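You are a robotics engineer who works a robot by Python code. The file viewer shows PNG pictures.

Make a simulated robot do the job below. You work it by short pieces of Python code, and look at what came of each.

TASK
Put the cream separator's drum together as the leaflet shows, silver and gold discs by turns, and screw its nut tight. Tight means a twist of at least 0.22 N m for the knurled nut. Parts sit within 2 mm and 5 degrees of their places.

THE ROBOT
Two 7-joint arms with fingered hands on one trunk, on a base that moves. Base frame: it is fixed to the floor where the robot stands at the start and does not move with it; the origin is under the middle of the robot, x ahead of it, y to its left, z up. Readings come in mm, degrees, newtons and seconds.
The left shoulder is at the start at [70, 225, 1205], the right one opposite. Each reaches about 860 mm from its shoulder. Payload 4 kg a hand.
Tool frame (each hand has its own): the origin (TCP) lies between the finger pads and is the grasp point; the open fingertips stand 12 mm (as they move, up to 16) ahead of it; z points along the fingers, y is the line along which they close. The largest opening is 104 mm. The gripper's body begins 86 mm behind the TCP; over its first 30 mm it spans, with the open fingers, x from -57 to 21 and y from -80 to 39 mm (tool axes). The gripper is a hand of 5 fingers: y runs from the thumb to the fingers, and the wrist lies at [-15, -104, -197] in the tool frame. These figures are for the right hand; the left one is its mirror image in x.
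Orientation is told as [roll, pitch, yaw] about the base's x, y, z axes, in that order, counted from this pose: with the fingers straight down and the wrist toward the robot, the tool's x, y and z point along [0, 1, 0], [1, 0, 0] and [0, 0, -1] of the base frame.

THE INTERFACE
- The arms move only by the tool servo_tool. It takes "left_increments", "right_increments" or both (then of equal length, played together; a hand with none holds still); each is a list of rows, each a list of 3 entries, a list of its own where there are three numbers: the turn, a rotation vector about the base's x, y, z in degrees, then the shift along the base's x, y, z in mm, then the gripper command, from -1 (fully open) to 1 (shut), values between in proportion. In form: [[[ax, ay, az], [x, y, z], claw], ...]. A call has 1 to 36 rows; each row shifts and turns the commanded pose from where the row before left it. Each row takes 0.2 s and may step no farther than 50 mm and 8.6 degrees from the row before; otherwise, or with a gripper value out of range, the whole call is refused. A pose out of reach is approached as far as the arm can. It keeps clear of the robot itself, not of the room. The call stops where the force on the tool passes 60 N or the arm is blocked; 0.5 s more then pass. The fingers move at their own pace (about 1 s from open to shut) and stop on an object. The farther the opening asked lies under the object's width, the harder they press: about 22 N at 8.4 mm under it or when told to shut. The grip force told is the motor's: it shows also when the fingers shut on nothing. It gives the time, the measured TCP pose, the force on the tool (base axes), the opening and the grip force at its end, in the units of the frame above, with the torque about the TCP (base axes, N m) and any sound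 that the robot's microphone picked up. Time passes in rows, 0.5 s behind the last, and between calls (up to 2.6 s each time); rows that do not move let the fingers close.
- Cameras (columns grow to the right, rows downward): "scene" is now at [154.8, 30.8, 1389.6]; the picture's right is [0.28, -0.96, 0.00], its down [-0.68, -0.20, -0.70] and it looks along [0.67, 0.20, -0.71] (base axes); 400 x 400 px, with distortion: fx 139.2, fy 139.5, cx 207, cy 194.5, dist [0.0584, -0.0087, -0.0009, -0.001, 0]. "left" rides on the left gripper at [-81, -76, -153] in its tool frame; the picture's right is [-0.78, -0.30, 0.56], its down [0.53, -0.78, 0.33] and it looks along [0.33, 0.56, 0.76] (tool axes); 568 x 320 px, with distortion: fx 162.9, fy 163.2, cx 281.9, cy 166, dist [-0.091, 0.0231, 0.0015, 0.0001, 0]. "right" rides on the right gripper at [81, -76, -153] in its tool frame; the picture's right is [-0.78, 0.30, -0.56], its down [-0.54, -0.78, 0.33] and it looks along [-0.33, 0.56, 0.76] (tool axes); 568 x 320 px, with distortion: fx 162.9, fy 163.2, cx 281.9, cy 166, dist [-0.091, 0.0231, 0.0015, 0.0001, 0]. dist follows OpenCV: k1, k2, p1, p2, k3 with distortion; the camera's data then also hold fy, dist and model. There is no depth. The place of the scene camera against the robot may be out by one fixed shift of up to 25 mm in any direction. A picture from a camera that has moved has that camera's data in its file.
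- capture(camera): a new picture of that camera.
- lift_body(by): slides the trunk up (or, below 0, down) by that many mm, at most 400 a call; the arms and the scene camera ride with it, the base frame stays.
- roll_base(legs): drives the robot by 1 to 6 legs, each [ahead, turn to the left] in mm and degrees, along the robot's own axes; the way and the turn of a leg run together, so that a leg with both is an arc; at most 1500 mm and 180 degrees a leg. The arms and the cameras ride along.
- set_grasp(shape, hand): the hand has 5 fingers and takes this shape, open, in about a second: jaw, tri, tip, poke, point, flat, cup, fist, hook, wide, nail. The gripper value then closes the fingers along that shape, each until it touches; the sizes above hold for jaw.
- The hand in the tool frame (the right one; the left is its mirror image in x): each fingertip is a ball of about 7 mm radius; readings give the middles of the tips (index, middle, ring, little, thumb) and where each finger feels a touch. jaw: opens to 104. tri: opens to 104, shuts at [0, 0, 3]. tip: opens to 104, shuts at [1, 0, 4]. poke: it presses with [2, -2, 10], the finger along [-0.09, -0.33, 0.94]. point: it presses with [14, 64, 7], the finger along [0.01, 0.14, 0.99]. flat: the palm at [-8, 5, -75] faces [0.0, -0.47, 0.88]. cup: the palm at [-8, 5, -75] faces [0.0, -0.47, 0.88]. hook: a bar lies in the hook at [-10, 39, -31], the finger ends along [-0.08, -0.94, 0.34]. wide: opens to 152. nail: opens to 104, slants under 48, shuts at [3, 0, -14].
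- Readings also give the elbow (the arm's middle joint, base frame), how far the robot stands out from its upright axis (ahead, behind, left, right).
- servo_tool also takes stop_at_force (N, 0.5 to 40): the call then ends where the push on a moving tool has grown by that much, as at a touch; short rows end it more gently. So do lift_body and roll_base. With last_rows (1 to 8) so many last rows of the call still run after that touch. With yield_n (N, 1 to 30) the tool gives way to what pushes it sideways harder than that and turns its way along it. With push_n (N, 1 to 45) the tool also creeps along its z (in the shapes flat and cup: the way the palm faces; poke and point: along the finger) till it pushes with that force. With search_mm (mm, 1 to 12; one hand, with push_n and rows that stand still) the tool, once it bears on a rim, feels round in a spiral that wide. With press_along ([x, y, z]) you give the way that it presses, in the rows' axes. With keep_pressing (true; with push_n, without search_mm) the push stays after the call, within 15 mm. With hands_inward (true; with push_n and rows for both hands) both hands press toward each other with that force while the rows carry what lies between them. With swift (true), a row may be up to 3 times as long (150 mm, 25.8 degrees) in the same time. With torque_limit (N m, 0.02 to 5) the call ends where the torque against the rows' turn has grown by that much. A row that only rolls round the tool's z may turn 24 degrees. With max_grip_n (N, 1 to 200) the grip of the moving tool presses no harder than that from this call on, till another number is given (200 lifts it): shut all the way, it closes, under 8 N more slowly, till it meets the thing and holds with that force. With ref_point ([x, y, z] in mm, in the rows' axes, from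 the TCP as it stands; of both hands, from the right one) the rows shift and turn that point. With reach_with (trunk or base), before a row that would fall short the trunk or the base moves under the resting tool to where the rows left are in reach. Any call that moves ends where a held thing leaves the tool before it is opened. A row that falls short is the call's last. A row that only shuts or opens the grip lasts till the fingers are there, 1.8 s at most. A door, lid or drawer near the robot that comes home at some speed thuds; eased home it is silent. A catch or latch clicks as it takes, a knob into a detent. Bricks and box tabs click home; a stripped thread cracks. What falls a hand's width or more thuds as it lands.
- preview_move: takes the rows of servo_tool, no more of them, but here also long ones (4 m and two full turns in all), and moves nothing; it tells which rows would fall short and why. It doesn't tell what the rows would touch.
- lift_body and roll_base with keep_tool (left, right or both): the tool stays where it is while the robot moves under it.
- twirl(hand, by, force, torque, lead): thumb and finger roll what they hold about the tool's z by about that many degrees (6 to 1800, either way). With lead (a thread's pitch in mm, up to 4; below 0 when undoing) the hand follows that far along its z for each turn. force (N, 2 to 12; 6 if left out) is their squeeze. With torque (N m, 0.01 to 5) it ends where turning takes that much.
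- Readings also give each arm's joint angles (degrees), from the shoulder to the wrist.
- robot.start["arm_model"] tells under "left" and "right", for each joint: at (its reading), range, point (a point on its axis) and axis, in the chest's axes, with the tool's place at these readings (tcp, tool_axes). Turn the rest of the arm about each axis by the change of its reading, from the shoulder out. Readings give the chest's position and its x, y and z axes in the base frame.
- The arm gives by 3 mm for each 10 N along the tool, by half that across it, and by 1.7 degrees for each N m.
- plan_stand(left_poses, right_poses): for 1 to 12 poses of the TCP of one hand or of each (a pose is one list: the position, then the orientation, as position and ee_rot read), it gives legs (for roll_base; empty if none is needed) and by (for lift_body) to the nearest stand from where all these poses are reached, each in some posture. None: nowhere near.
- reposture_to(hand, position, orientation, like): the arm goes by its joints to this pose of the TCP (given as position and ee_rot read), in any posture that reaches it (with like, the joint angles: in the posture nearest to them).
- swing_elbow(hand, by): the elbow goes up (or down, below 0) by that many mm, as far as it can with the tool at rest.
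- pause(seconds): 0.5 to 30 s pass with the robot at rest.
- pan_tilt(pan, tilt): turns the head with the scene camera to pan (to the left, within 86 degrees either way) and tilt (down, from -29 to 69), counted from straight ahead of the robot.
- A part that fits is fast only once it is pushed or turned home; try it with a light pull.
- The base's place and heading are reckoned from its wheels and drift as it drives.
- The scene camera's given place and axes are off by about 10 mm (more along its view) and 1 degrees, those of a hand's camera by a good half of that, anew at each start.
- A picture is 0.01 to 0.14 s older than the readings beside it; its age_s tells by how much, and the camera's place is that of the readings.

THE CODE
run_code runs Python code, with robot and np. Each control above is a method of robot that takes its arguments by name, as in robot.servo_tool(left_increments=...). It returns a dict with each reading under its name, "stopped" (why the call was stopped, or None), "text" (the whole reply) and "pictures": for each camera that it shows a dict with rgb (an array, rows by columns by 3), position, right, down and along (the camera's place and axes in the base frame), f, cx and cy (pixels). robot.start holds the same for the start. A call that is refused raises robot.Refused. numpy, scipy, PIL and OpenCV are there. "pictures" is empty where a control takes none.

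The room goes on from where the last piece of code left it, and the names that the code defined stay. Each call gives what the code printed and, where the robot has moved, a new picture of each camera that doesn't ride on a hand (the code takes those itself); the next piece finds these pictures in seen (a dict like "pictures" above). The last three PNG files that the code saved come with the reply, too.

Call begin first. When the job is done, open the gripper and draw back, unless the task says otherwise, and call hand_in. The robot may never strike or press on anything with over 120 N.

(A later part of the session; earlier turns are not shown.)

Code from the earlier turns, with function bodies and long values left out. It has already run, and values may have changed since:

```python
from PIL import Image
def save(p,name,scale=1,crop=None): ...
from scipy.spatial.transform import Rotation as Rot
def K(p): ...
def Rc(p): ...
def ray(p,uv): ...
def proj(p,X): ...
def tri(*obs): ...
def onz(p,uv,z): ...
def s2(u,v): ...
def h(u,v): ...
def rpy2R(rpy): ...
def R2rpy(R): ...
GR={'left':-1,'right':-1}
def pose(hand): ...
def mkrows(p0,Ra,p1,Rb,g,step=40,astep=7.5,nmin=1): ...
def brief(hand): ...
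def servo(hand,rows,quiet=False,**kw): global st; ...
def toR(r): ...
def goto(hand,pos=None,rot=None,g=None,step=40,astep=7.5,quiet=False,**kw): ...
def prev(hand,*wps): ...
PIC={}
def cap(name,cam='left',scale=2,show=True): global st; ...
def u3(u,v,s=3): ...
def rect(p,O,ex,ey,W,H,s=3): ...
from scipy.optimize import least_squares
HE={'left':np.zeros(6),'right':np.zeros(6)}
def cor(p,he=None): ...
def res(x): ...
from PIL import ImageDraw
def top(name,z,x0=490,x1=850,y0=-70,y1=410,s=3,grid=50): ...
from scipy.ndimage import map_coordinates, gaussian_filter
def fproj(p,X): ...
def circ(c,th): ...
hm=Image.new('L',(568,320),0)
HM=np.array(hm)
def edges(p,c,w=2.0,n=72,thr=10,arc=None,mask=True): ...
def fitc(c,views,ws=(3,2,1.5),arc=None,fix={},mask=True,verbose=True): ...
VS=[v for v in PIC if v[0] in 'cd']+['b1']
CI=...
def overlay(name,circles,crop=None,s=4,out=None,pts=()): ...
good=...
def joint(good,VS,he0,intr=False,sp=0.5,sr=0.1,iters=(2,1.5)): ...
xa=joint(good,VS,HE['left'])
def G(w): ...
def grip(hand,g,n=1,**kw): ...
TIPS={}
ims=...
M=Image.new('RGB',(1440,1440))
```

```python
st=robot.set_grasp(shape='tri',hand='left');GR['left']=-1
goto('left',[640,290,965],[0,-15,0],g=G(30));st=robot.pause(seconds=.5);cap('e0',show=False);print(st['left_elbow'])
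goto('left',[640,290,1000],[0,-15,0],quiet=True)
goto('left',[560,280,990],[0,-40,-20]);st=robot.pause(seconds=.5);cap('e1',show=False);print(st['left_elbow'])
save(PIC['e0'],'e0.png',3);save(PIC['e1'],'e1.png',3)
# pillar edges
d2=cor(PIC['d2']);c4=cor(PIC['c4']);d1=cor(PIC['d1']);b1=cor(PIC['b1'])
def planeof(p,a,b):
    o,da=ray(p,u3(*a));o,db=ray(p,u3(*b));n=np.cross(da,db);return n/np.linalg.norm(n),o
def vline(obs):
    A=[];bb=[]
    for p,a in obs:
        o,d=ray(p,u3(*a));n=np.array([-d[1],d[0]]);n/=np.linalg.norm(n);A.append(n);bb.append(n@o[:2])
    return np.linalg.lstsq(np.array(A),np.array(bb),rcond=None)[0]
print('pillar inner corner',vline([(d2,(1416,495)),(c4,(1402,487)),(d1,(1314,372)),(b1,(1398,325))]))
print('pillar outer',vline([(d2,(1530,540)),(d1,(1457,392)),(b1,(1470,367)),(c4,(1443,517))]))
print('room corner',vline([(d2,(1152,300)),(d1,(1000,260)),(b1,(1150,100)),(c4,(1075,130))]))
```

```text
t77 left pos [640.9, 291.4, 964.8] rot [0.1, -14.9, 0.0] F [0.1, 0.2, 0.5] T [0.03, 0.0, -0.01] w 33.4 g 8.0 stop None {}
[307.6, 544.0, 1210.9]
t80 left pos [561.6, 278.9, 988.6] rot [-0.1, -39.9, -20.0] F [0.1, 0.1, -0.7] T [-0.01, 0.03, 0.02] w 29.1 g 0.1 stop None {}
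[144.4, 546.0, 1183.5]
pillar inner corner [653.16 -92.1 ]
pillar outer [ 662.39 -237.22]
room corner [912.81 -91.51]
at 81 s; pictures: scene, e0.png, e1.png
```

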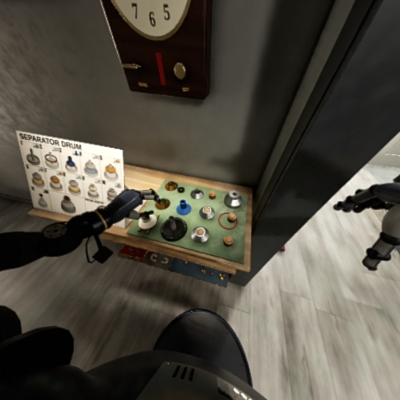

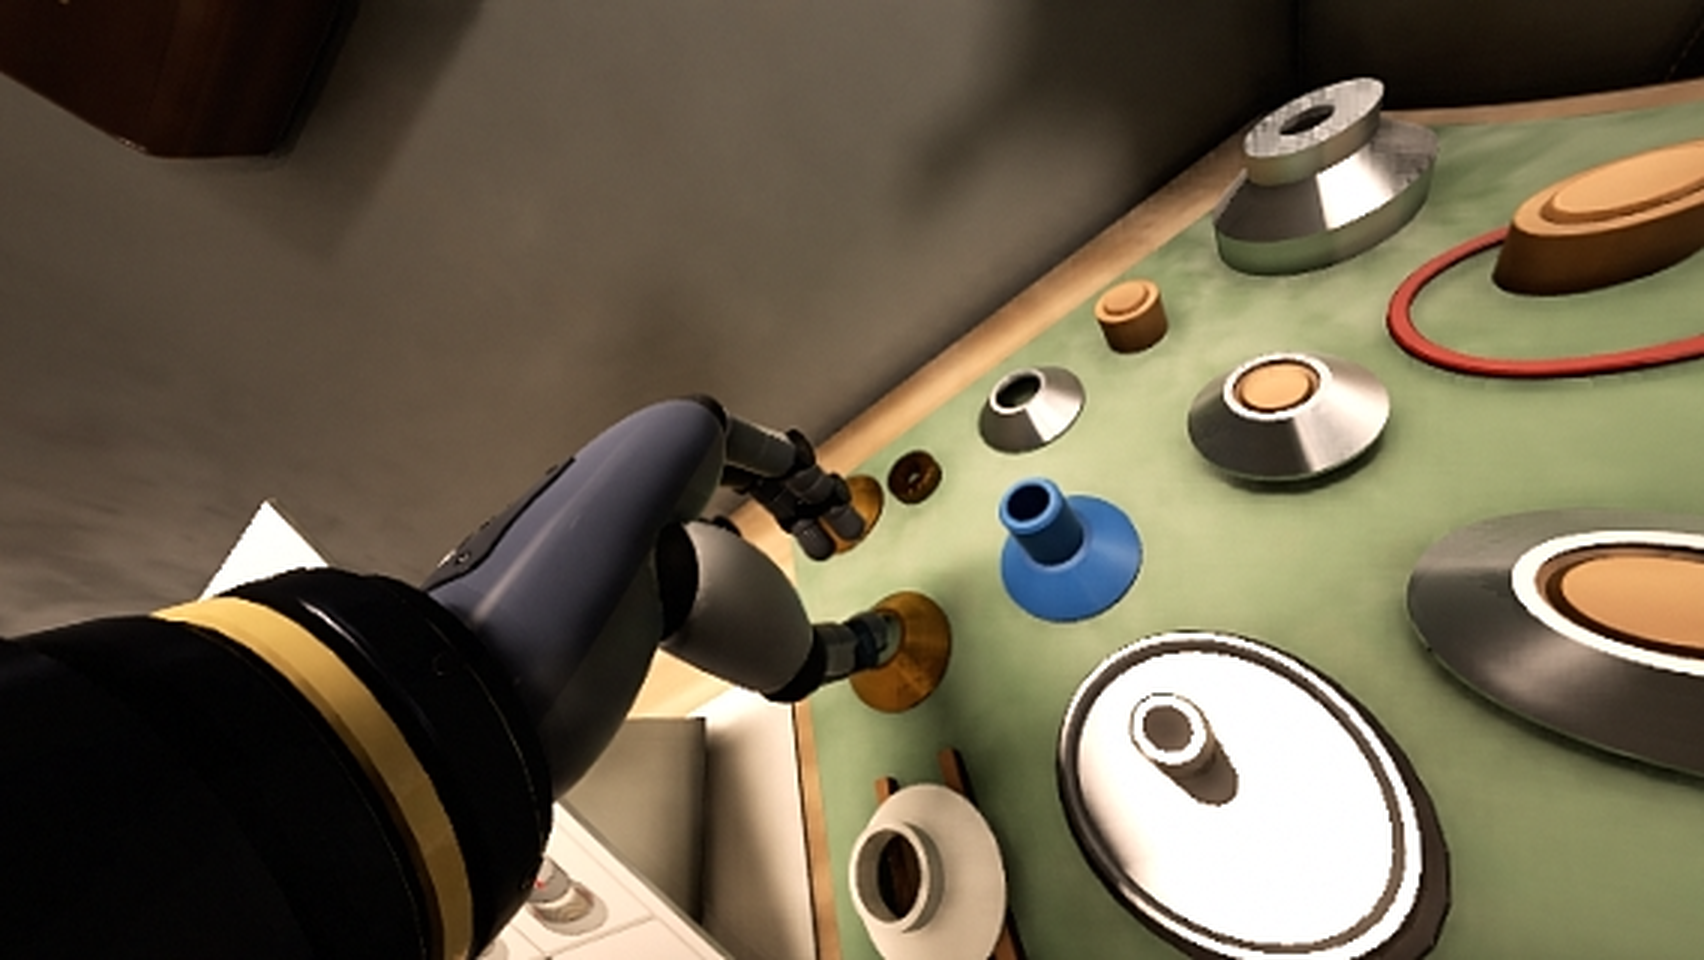

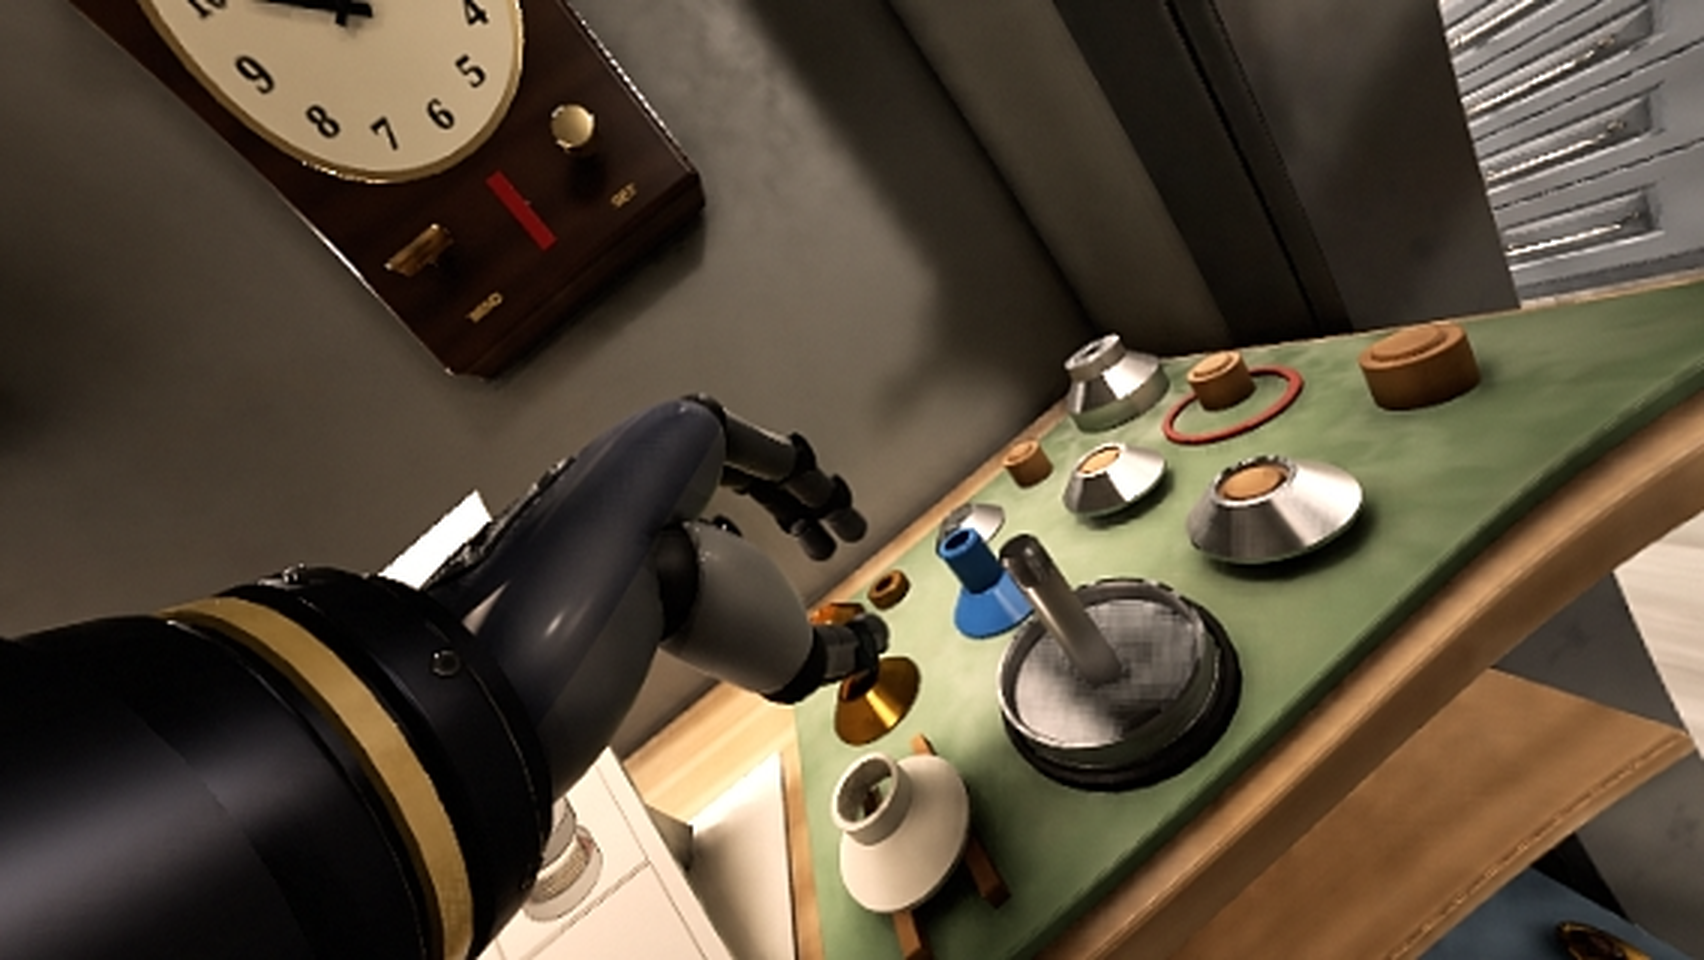

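```python
VB=['c0','d2','e0','e1','b1','d1','sh_jaw','d6','d3','c5','d0']
for nm,c in dict(rimo=(556,217,894,46.5),rimi=(556,217,894,43),floor=(556,217,884,43),foot=(556,217,877,51),spin=(556,217,960,8),spinh=(556,217,960,5)).items():
    print(nm,end=' ');CI['b_'+nm]=fitc(c,VB,ws=(1.5,1,1))
print('floor far');fitc((556,217,884,43),['c0','d2','e0','e1','d1','b1'],ws=(2,1.5,1),arc=-70,fix={0:556,1:216.6,3:43})
print('ring');VR=['c0','c4','d1','d2','e0','e1','c5','d0','c3','b1']
for arc,c in ((60,(659,15,875,42)),(-60,(659,15,878,42)),(60,(659,15,878,36)),(-60,(659,15,875,36))):
    fitc(c,VR,ws=(1.5,1,1),arc=arc,fix={0:659,1:15.3})
cs=[CI['b_'+k] for k in ('rimo','rimi','floor','foot','spin')]
overlay('e1',cs,(320,165,425,275),10,'o1.png');overlay('e0',cs,(340,200,500,320),8,'o2.png')
save(PIC['e0'],'o3.png',8,(380,70,568,180))
```

```text
rimo [555.45 217.3  893.36  45.97] n 543 med 0.34
rimi [556.08 217.12 894.08  43.5 ] n 476 med 0.38
floor [555.3  216.68 882.01  43.01] n 467 med 0.38
foot [555.35 217.15 877.71  52.3 ] n 542 med 0.31
spin [555.59 215.98 959.96   7.33] n 567 med 0.23
spinh [555.54 216.94 960.53   6.41] n 443 med 0.3
floor far
[556.   216.6  881.06  43.  ] n 260 med 0.49
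ring
[659.    15.3  875.02  41.6 ] n 592 med 0.36
[659.    15.3  879.53  40.18] n 363 med 0.26
[659.    15.3  878.93  36.18] n 565 med 0.27
[659.    15.3  873.99  36.65] n 405 med 0.35
at 81 s; pictures: o1.png, o2.png, o3.png
```

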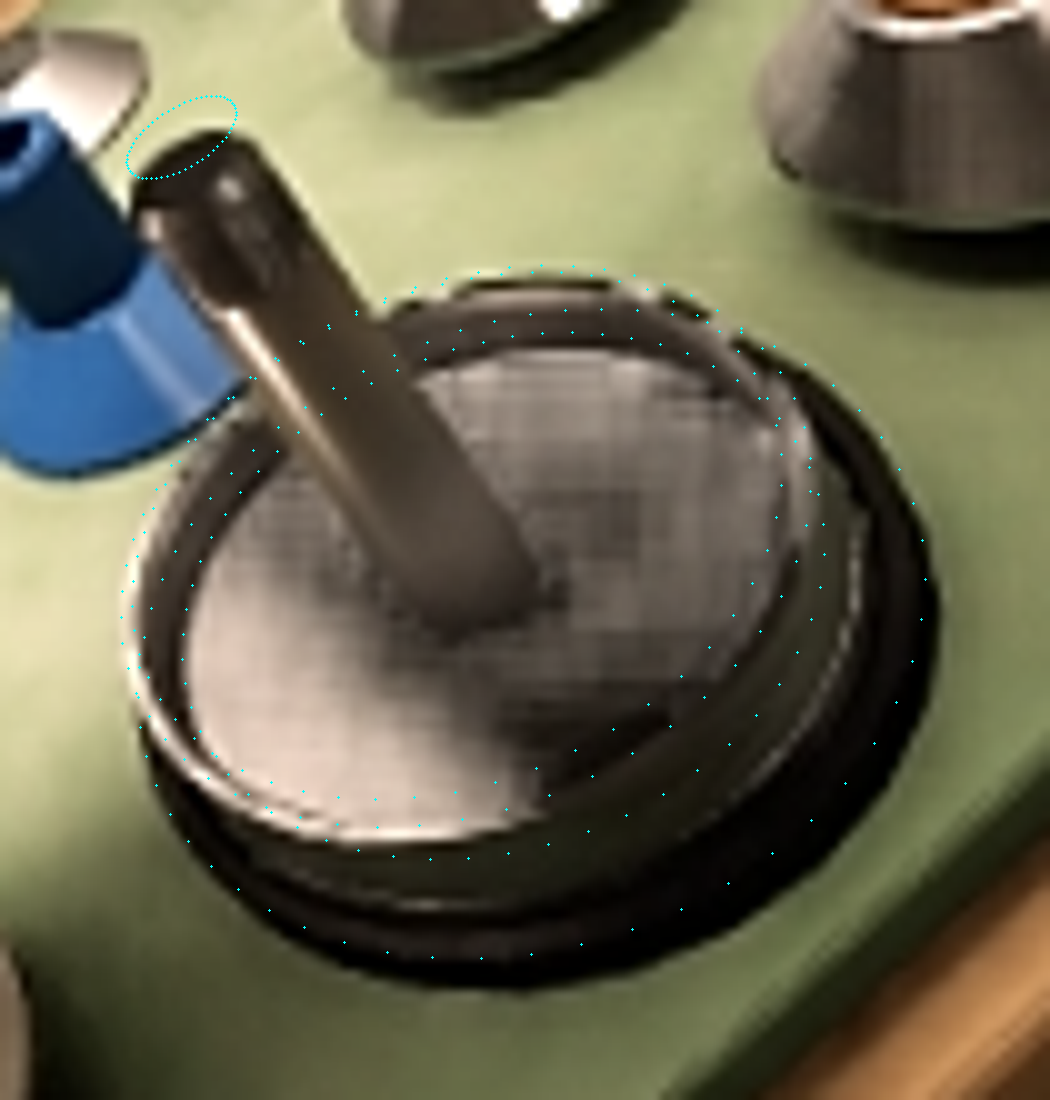

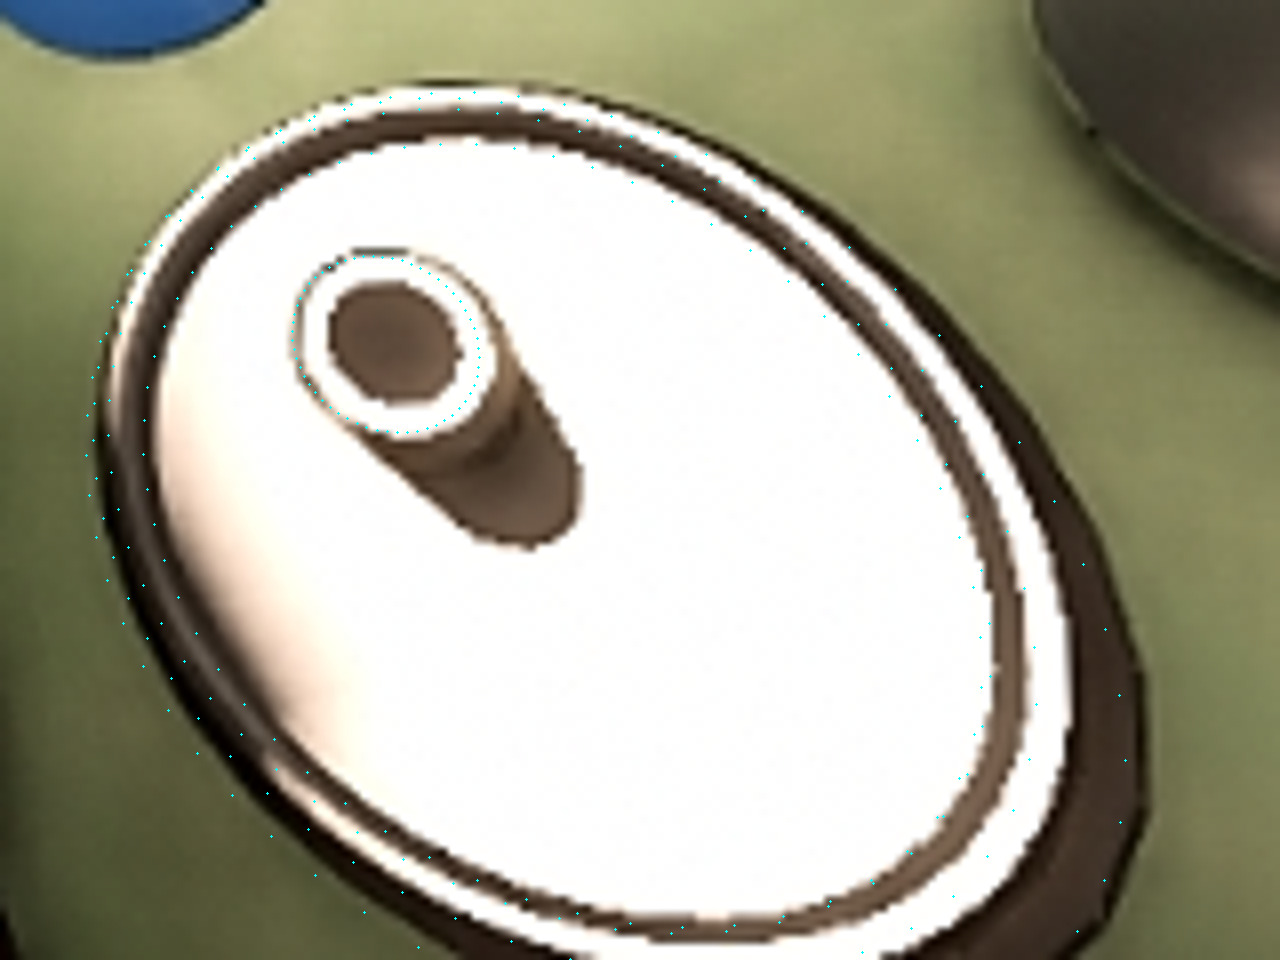

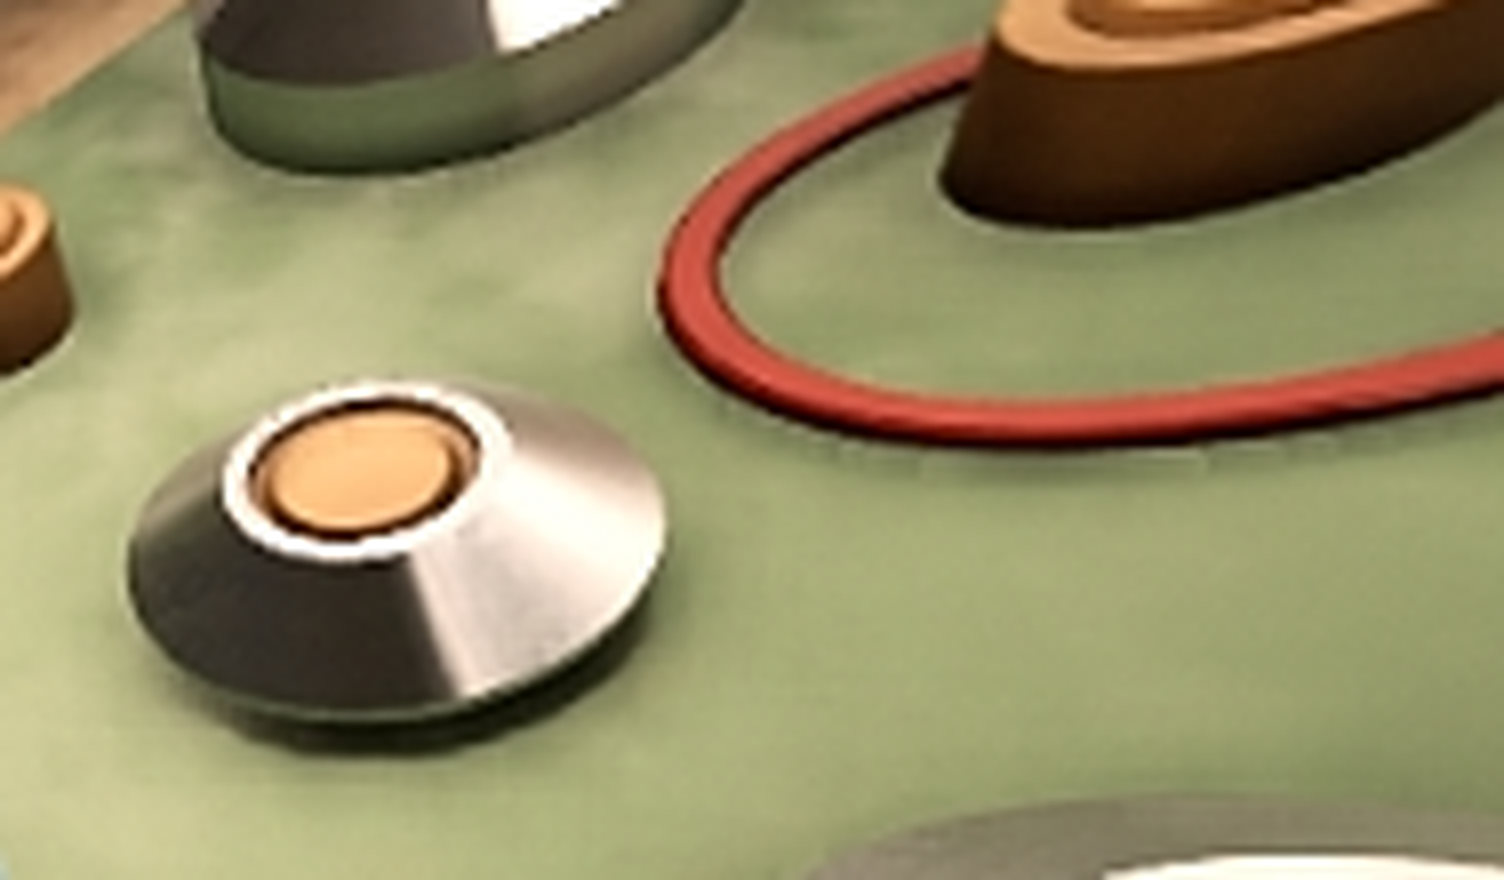

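```python
VS2=VS+['e0','e1','sh_jaw']
good2=good+['b_rimi','b_spin']
xa=joint(good2,VS2,HE['left'],sp=0.8,sr=0.1,iters=(2,1.2))
HE['left']=xa[:6].copy()
for k,c in zip(good2,xa[10:10+4*len(good2)].reshape(-1,4)): CI[k]=c.copy()
for v,dv in zip(VS2,xa[10+4*len(good2):].reshape(-1,6)): PIC[v]['dv']=dv.copy()
prev('left',([600,200,1020],[0,0,-35]),([659,15,1000],[0,0,-35]),([659,15,884],[0,0,-35]),([659,15,1000],[0,0,-35]),([555,217,1000],[0,0,-35]),([555,217,900],[0,0,-35]))
```

```text
he [-2.35  2.05 -5.61 -0.21  0.41 -0.38 -0.   -0.   -0.    0.  ] cost 811.171654336604 6865
silC [765.99 192.35 875.54  34.  ]
gold1 [659.79 323.54 874.5   34.45]
gold2 [780.69 338.99 873.95  34.52]
bluerim [661.16 219.95 874.17  34.27]
bluehole [661.2  219.91 925.28   9.46]
peg2 [770.36 115.57 899.02  16.56]
peg1 [562.2    0.64 899.05  16.49]
pegR [668.24   4.01 898.97  16.52]
hoodtop [767.78  14.14 930.48  23.59]
hoodhole [767.8   14.06 930.4    9.3 ]
whiterim [553.32 329.27 885.61  34.17]
discA [558.68 108.48 886.34  34.12]
discB [664.63 112.02 886.25  34.04]
silChole [765.98 192.2  891.75  13.99]
b_rimi [556.17 217.64 893.53  44.49]
b_spin [555.35 216.49 957.41   7.51]
c0 [ 1.57  0.7   0.57 -0.   -0.04 -0.02]
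c1 [ 0.15  0.23 -1.35  0.05  0.06 -0.06]
c2 [ 1.04 -0.35  0.8  -0.03 -0.01 -0.05]
c3 [-0.05  1.45 -1.18  0.07 -0.03  0.01]
c4 [ 0.44  0.24  0.67  0.03 -0.01  0.07]
c5 [-0.96 -0.2   0.13 -0.09  0.06  0.02]
d0 [ 0.16 -0.15  0.57 -0.14 -0.06 -0.01]
d1 [-1.49  0.14  0.03  0.07 -0.   -0.02]
d2 [-0.55 -0.81 -1.    0.04  0.08 -0.06]
d3 [ 0.34 -0.72  0.16 -0.03  0.02  0.1 ]
d4 [-0.11  0.02 -0.06  0.04  0.02  0.05]
d5 [-0.7  -0.4   0.12  0.02 -0.02  0.01]
d6 [-0.43 -0.58  1.07 -0.1  -0.    0.  ]
b1 [ 0.96  0.18 -0.65 -0.01  0.03 -0.07]
e0 [-0.38  1.33 -0.2   0.02  0.05  0.05]
e1 [ 0.46 -1.04  0.87 -0.05  0.    0.01]
sh_jaw [-0.45 -0.03 -0.55 -0.01  0.   -0.03]
every row is in reach
left fingertips at the last pose, as now bent (base frame): [[565.0, 197.0, 897.0], [575.0, 211.0, 897.0], [561.0, 241.0, 956.0], [566.0, 251.0, 964.0], [533.0, 230.0, 898.0]]
at 81 s; pictures: scene
```

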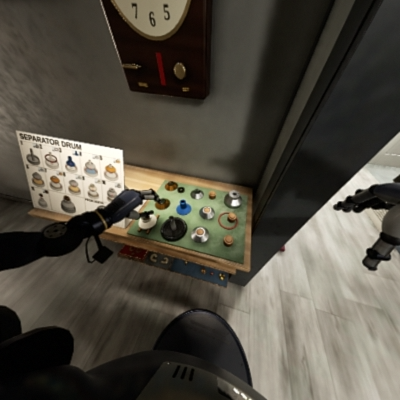

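```python
_cor0=cor
def cor(p,he=None,dv=None):
    q=_cor0(p,he)
    if dv is None and he is None: dv=p.get('dv')
    if dv is not None:
        dR=Rot.from_rotvec(dv[3:],degrees=True).as_matrix()
        q['position']=q['tcp']+dR@(q['position']-q['tcp'])+dv[:3]
        q['right'],q['down'],q['along']=(dR@Rc(q)).T
        q['tcp']=q['tcp']+dv[:3];q['Rt']=dR@q['Rt']
    return q
LM=set(good)
def locate(name,lm=None,verbose=True):
    p=PIC[name];cs=np.array([CI[k] for k in (lm or LM)]);dv=np.zeros(6)
    for w in (2.5,1.5,1.2):
        q=cor(p,dv=dv);e=[edges(q,c,w,n=48) for c in cs]
        j=np.concatenate([np.full(len(a[0]),j) for j,a in enumerate(e)]).astype(int);th,U,N=(np.concatenate([a[k] for a in e]) for k in range(3))
        def rs(x):
            r=((fproj(cor(p,dv=x),circ(cs[j].T,th))-U)*N).sum(1)/.4
            return np.r_[np.sign(r)*np.sqrt(np.log1p(r*r)),x/[.8,.8,.8,.08,.08,.08]]
        s=least_squares(rs,dv);dv=s.x
    p['dv']=dv;q=cor(p)
    if verbose: print('locate',name,'dv',dv,'n',len(th),'med',np.median(abs(s.fun)).round(2),'tcp',q['tcp'],R2rpy(q['Rt']))
    return q['tcp'],q['Rt']
def look(name,cam='left',loc=True,lm=None):
    global st
    st=robot.pause(seconds=.5);cap(name,cam,show=False)
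    if loc and cam=='left': return locate(name,lm)
def mv(hand,d,rv=(0,0,0),g=None,step=25,astep=7,n=None,**kw):
    d=np.array(d,float);rv=np.array(rv,float)
    n=n or max(1,int(np.ceil(max(np.linalg.norm(d)/step,np.linalg.norm(rv)/astep))))
    return servo(hand,[[list(map(float,rv/n)),list(map(float,d/n)),float(GR[hand] if g is None else g)]]*n,**kw)
goto('left',[600,200,1020],[0,0,-35],g=-1,quiet=True)
goto('left',[659,15.3,1000],[0,0,-35],quiet=True)
goto('left',[659,15.3,925],[0,0,-35],step=20)
T,Rt=look('f0')
print(st['left_joint angles'],st['left_elbow'],st['left_fingertips'])
for arc,c in ((180,(659,15,877,41.3)),(180,(659,15,876,36.3))):
    fitc(c,['f0'],ws=(2,1.5,1),fix={2:c[2]})
def tipsW(T,Rt,hand='left'): return np.array(st[hand+'_fingertips'])@Rt.T+T
overlay('f0',[(659,15.3,876,41.5)],(200,100,440,300),6,'o1.png',pts=tipsW(T,Rt))
```

```text
t85 left pos [660.3, 17.1, 924.2] rot [-0.1, -0.1, -35.0] F [0.1, 0.5, 1.1] T [0.01, -0.01, 0.0] w 103.5 g 0.2 stop None {}
locate f0 dv [ 0.22 -0.11 -0.54  0.09 -0.06  0.03] n 232 med 0.48 tcp [660.62  16.79 923.56] [ -0.09  -0.1  -34.97]
[74.2, 32.9, -86.9, 110.8, 48.7, -63.1, 49.2] [495.8, 387.0, 1129.0] [[-9.8, 58.0, 3.6], [7.6, 59.0, 3.5], [24.4, -7.3, -54.3], [35.9, -8.6, -62.2], [-0.4, -60.1, 2.0]]
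[657.61  15.33 877.    40.64] n 19 med 0.24
[659.67   9.72 876.    35.57] n 31 med 0.33
at 86 s; pictures: scene, o1.png
```

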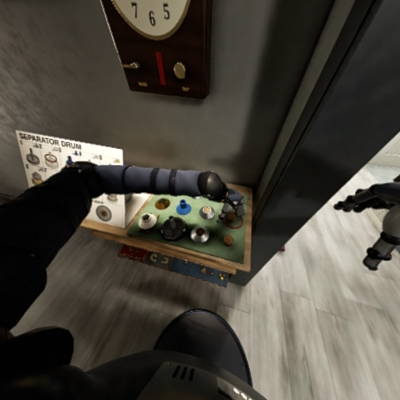

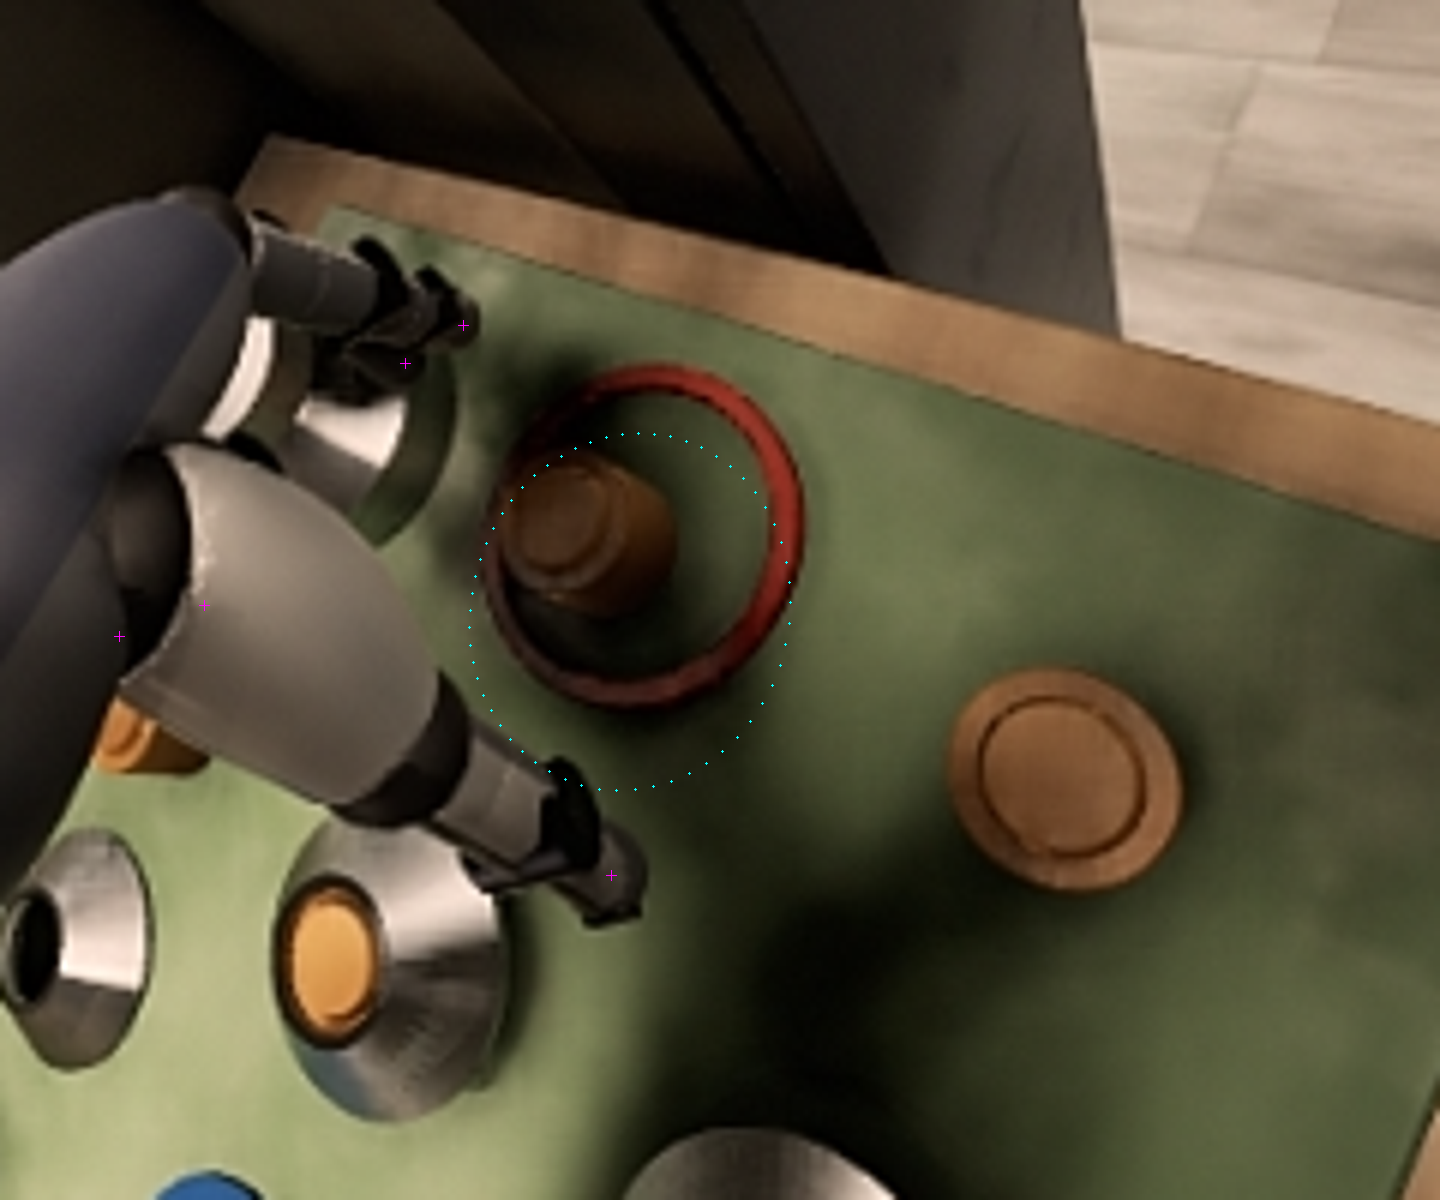

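```python
def topc(name,z,cx,cy,half=70,s=4,circles=(),label=True):
    p=cor(PIC[name]);im=Image.fromarray(rect(p,[cx+half,cy+half,z],[0,-1,0],[-1,0,0],2*half,2*half,s));d=ImageDraw.Draw(im)
    for c in circles:
        X=circ(c,np.linspace(0,2*np.pi,60));o=p['position'];X=o+(X-o)*((z-o[2])/(X[:,2]-o[2]))[:,None]
        for x,y,_ in X:
            u,v=(cy+half-y)*s,(cx+half-x)*s;d.ellipse([u-1,v-1,u+1,v+1],fill='cyan')
    d.text((3,3),name,fill='yellow');return im
def mosaic(ims,nc=3,out='m.png'):
    w,h_=ims[0].size;nr=(len(ims)+nc-1)//nc;M=Image.new('RGB',(w*min(nc,len(ims)),h_*nr))
    for i,im in enumerate(ims): M.paste(im,(w*(i%nc),h_*(i//nc)))
    M.save(out)
mosaic([topc(v,876,662,10,70,3.5,[(659,15.3,876,41.5),CI['pegR']]) for v in ['c0','c4','d6','sh_nail','e1','f0']])
```

```text
at 86 s; pictures: m.png
```

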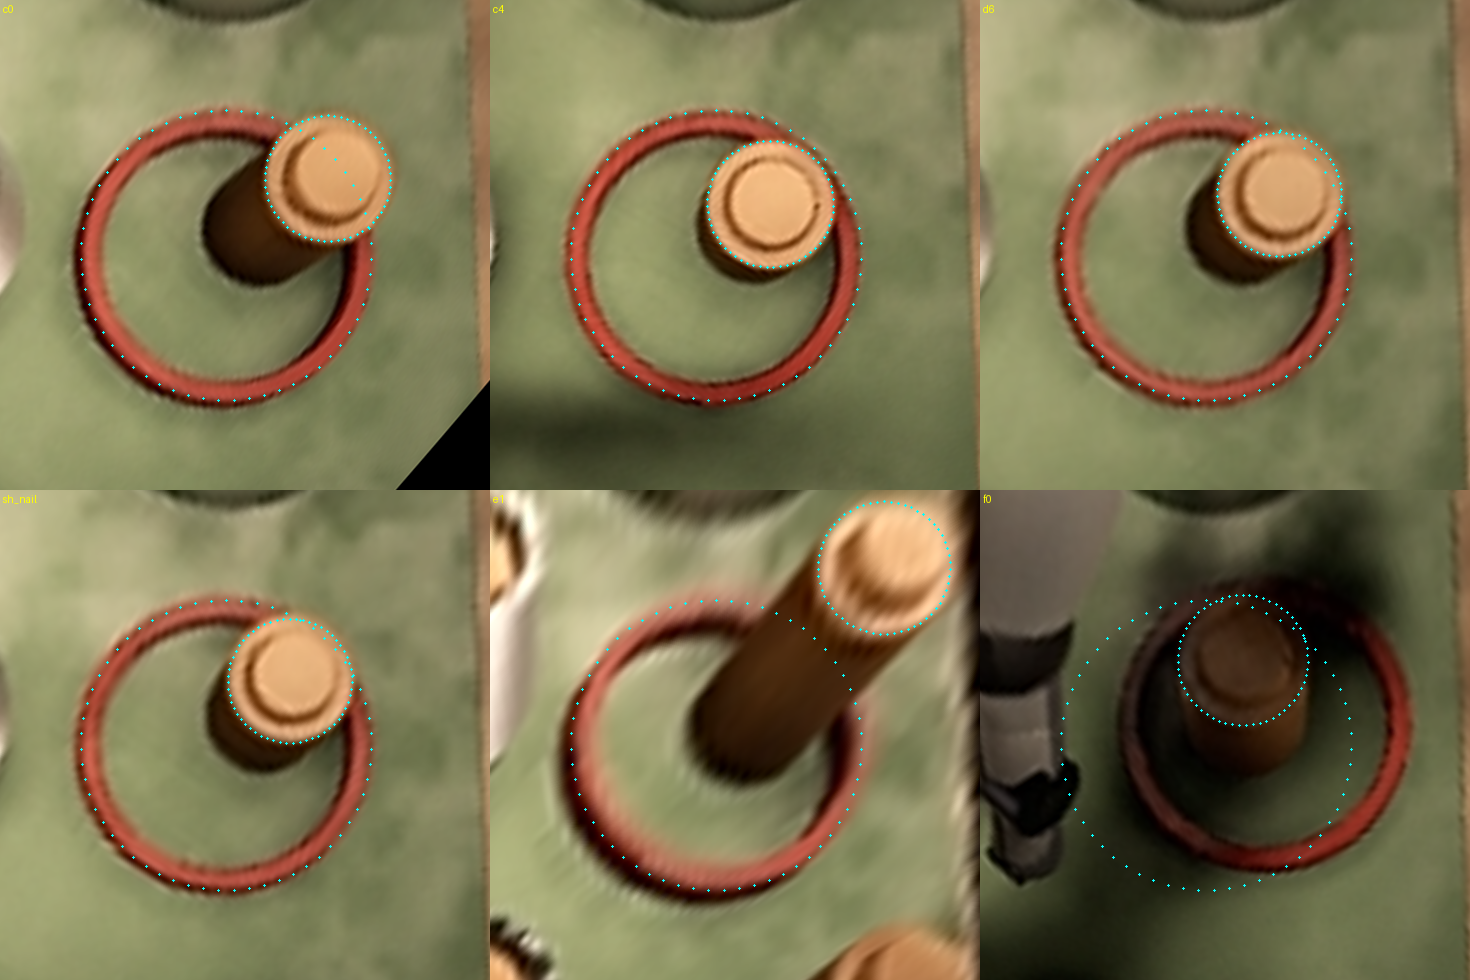

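```python
T,Rt=look('f1')
for arc,c in ((180,(665,-2,876.5,41.3)),(180,(665,-2,876,36.3))):
    c=fitc(c,['f1'],ws=(2,1.5,1),fix={2:c[2]})
overlay('f1',[CI[k] for k in good2]+[c],None,3,'o1.png')
print(st['text'])
```

```text
locate f1 dv [ 0.1  -0.14 -0.46  0.08 -0.05  0.03] n 223 med 0.49 tcp [660.4   16.66 923.84] [ -0.01  -0.1  -34.97]
[666.03  -4.88 876.5   41.44] n 30 med 0.22
[666.34  -4.88 876.    38.34] n 25 med 0.31
t: 86.6
left_position: [660.3, 16.8, 924.3]
left_ee_rot: [-0.1, -0.1, -35.0]
left_wrist_force: [0.1, 0.4, -0.4]
left_mean force: [0.25, 0.03, 0.08]
left_torque: [0.0, -0.02, 0.03]
left_gripper_width: 103.5
left_gripper_force: 0.2
left_shape: tri
left_fingertips: [[-9.8, 58.0, 3.6], [7.6, 59.0, 3.5], [24.4, -7.3, -54.3], [35.9, -8.6, -62.2], [-0.4, -60.1, 2.0]]
left_joint angles: [74.3, 32.9, -86.8, 110.8, 48.7, -63.1, 49.2]
left_elbow: [495.8, 387.0, 1129.0]
right_position: [521.2, -207.6, 1140.2]
right_ee_rot: [-0.1, 0.0, 0.0]
right_wrist_force: [-0.6, 0.3, 0.4]
right_mean force: [0.17, -0.47, 0.07]
right_torque: [-0.01, 0.0, -0.03]
right_gripper_width: 103.9
right_gripper_force: 0.0
right_shape: jaw
right_fingertips: [[5.9, 58.4, 2.5], [-11.0, 58.8, 4.4], [-27.0, 58.9, 0.5], [-43.0, 56.8, -19.2], [0.3, -59.0, 2.1]]
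right_joint angles: [96.2, 63.8, -60.0, 144.0, -96.3, 101.6, -104.0]
right_elbow: [380.3, -511.7, 1230.3]
trunk travel left (down, up): [-702.0, 238.0]
robot x, y, heading: [151.7, -2.4, 0.2]
stands out: [583.0, 270.0, 450.0, 583.0]
chest position: [149.5, -1.2, 1204.8]
chest axes: [[1.0, 0.0013, -0.0001], [-0.0013, 1.0, 0.0001], [0.0001, -0.0001, 1.0]]
head pan, tilt: [16.3, 45.5]
at 87 s; pictures: scene, o1.png
```

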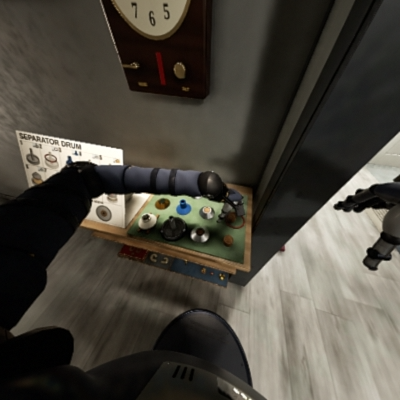

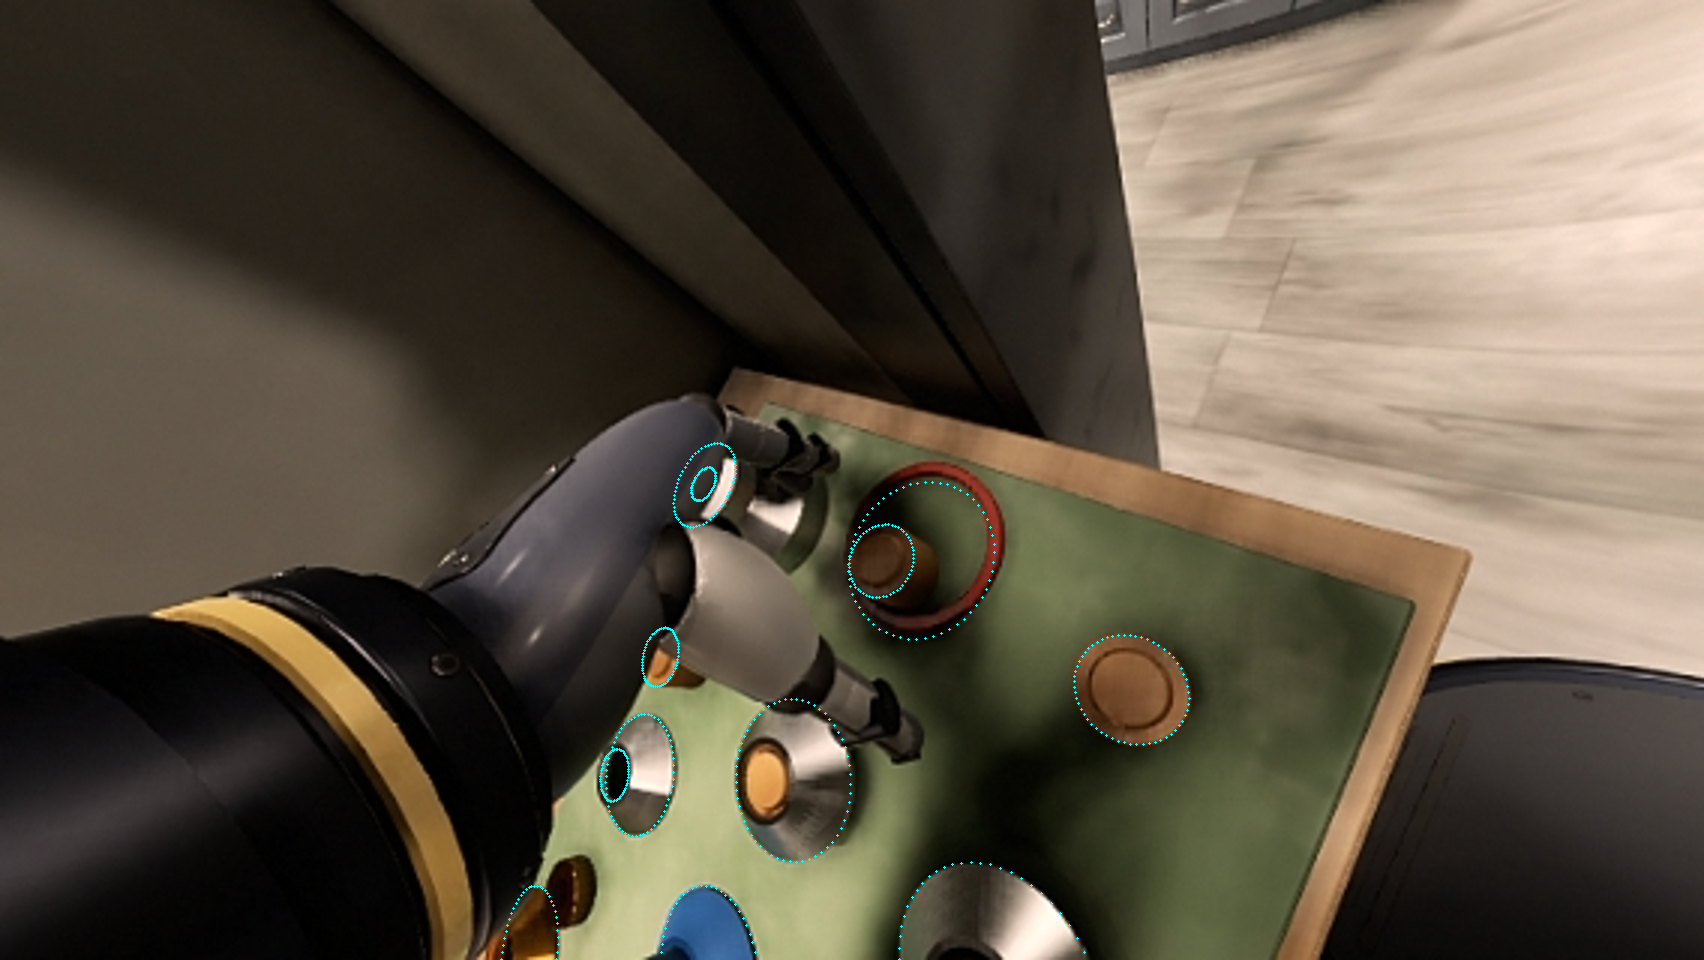

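```python
for i in range(4):
    st=robot.pause(seconds=1);look('f%d'%(i+2))
mosaic([topc('f%d'%v,876,666,-5,70,3.5,[(666,-5,876,41.5),CI['pegR']]) for v in range(6)])
```

```text
locate f2 dv [ 0.15 -0.17 -0.52  0.09 -0.07  0.04] n 229 med 0.47 tcp [660.45  16.63 923.78] [  0.01  -0.1  -34.96]
locate f3 dv [ 0.13 -0.15 -0.42  0.05 -0.06  0.04] n 231 med 0.52 tcp [660.43  16.65 923.88] [ -0.02  -0.12 -34.96]
locate f4 dv [ 0.13 -0.18 -0.39  0.06 -0.05  0.03] n 230 med 0.51 tcp [660.43  16.62 923.91] [ -0.02  -0.11 -34.97]
locate f5 dv [ 0.15 -0.17 -0.41  0.06 -0.05  0.04] n 230 med 0.47 tcp [660.45  16.63 923.89] [ -0.02  -0.11 -34.97]
at 93 s; pictures: scene, m.png
```

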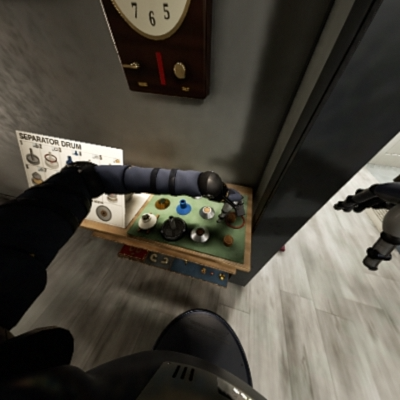

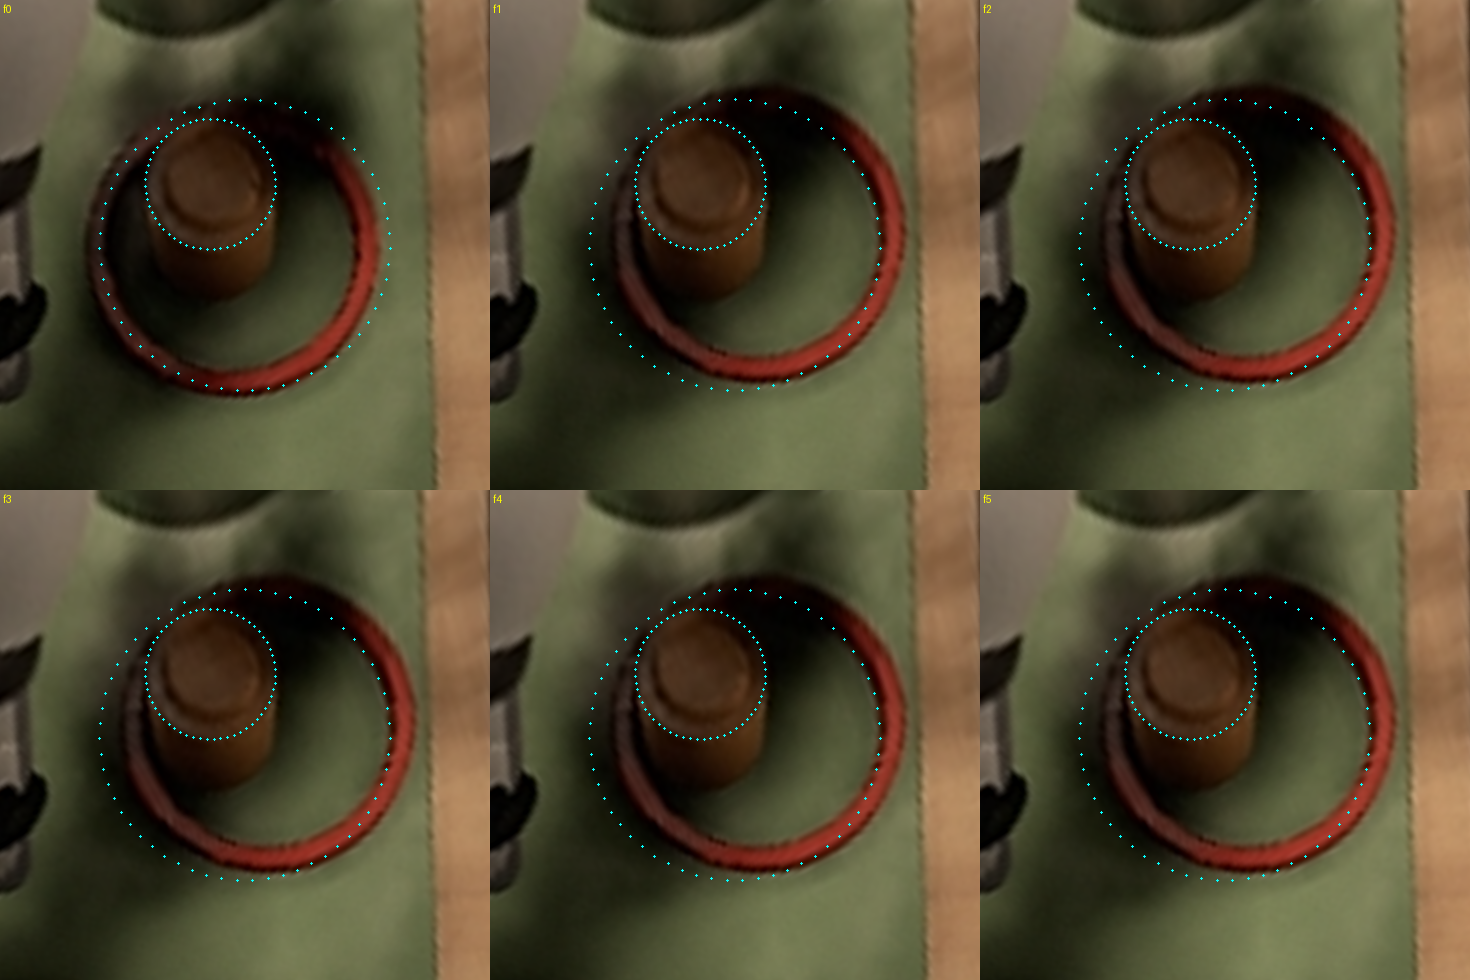

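```python
c=fitc((669,-11.5,876.5,41.3),['f5'],ws=(2,1.5,1),fix={2:876.5})
T,Rt=cor(PIC['f5'])['tcp'],cor(PIC['f5'])['Rt']
mv('left',[c[0]-T[0],c[1]-T[1],0],[0,0,4],g=G(98),n=2)
mv('left',[0,0,-30],step=10)
T,Rt=look('f6')
c=fitc(c,['f6'],ws=(2,1.5,1),fix={2:876.5})
overlay('f6',[c],(220,110,400,290),6,'o1.png',pts=tipsW(T,Rt))
```

```text
[669.57 -12.26 876.5   41.52] n 62 med 0.17
t94 left pos [669.0, -13.6, 923.8] rot [-0.3, 0.0, -30.9] F [-0.1, 0.1, 0.0] T [0.01, 0.02, -0.01] w 96.4 g 0.2 stop None {}
t94 left pos [669.3, -14.2, 895.2] rot [-0.3, 0.0, -30.9] F [-0.1, 0.6, 0.5] T [-0.02, 0.0, 0.03] w 95.3 g 0.1 stop None {}
locate f6 dv [ 0.53  0.5  -0.36  0.05 -0.09 -0.03] n 118 med 0.54 tcp [669.63 -13.9  895.04] [ -0.21  -0.15 -30.93]
[669.03 -10.99 876.5   42.68] n 32 med 0.11
at 95 s; pictures: scene, o1.png
```

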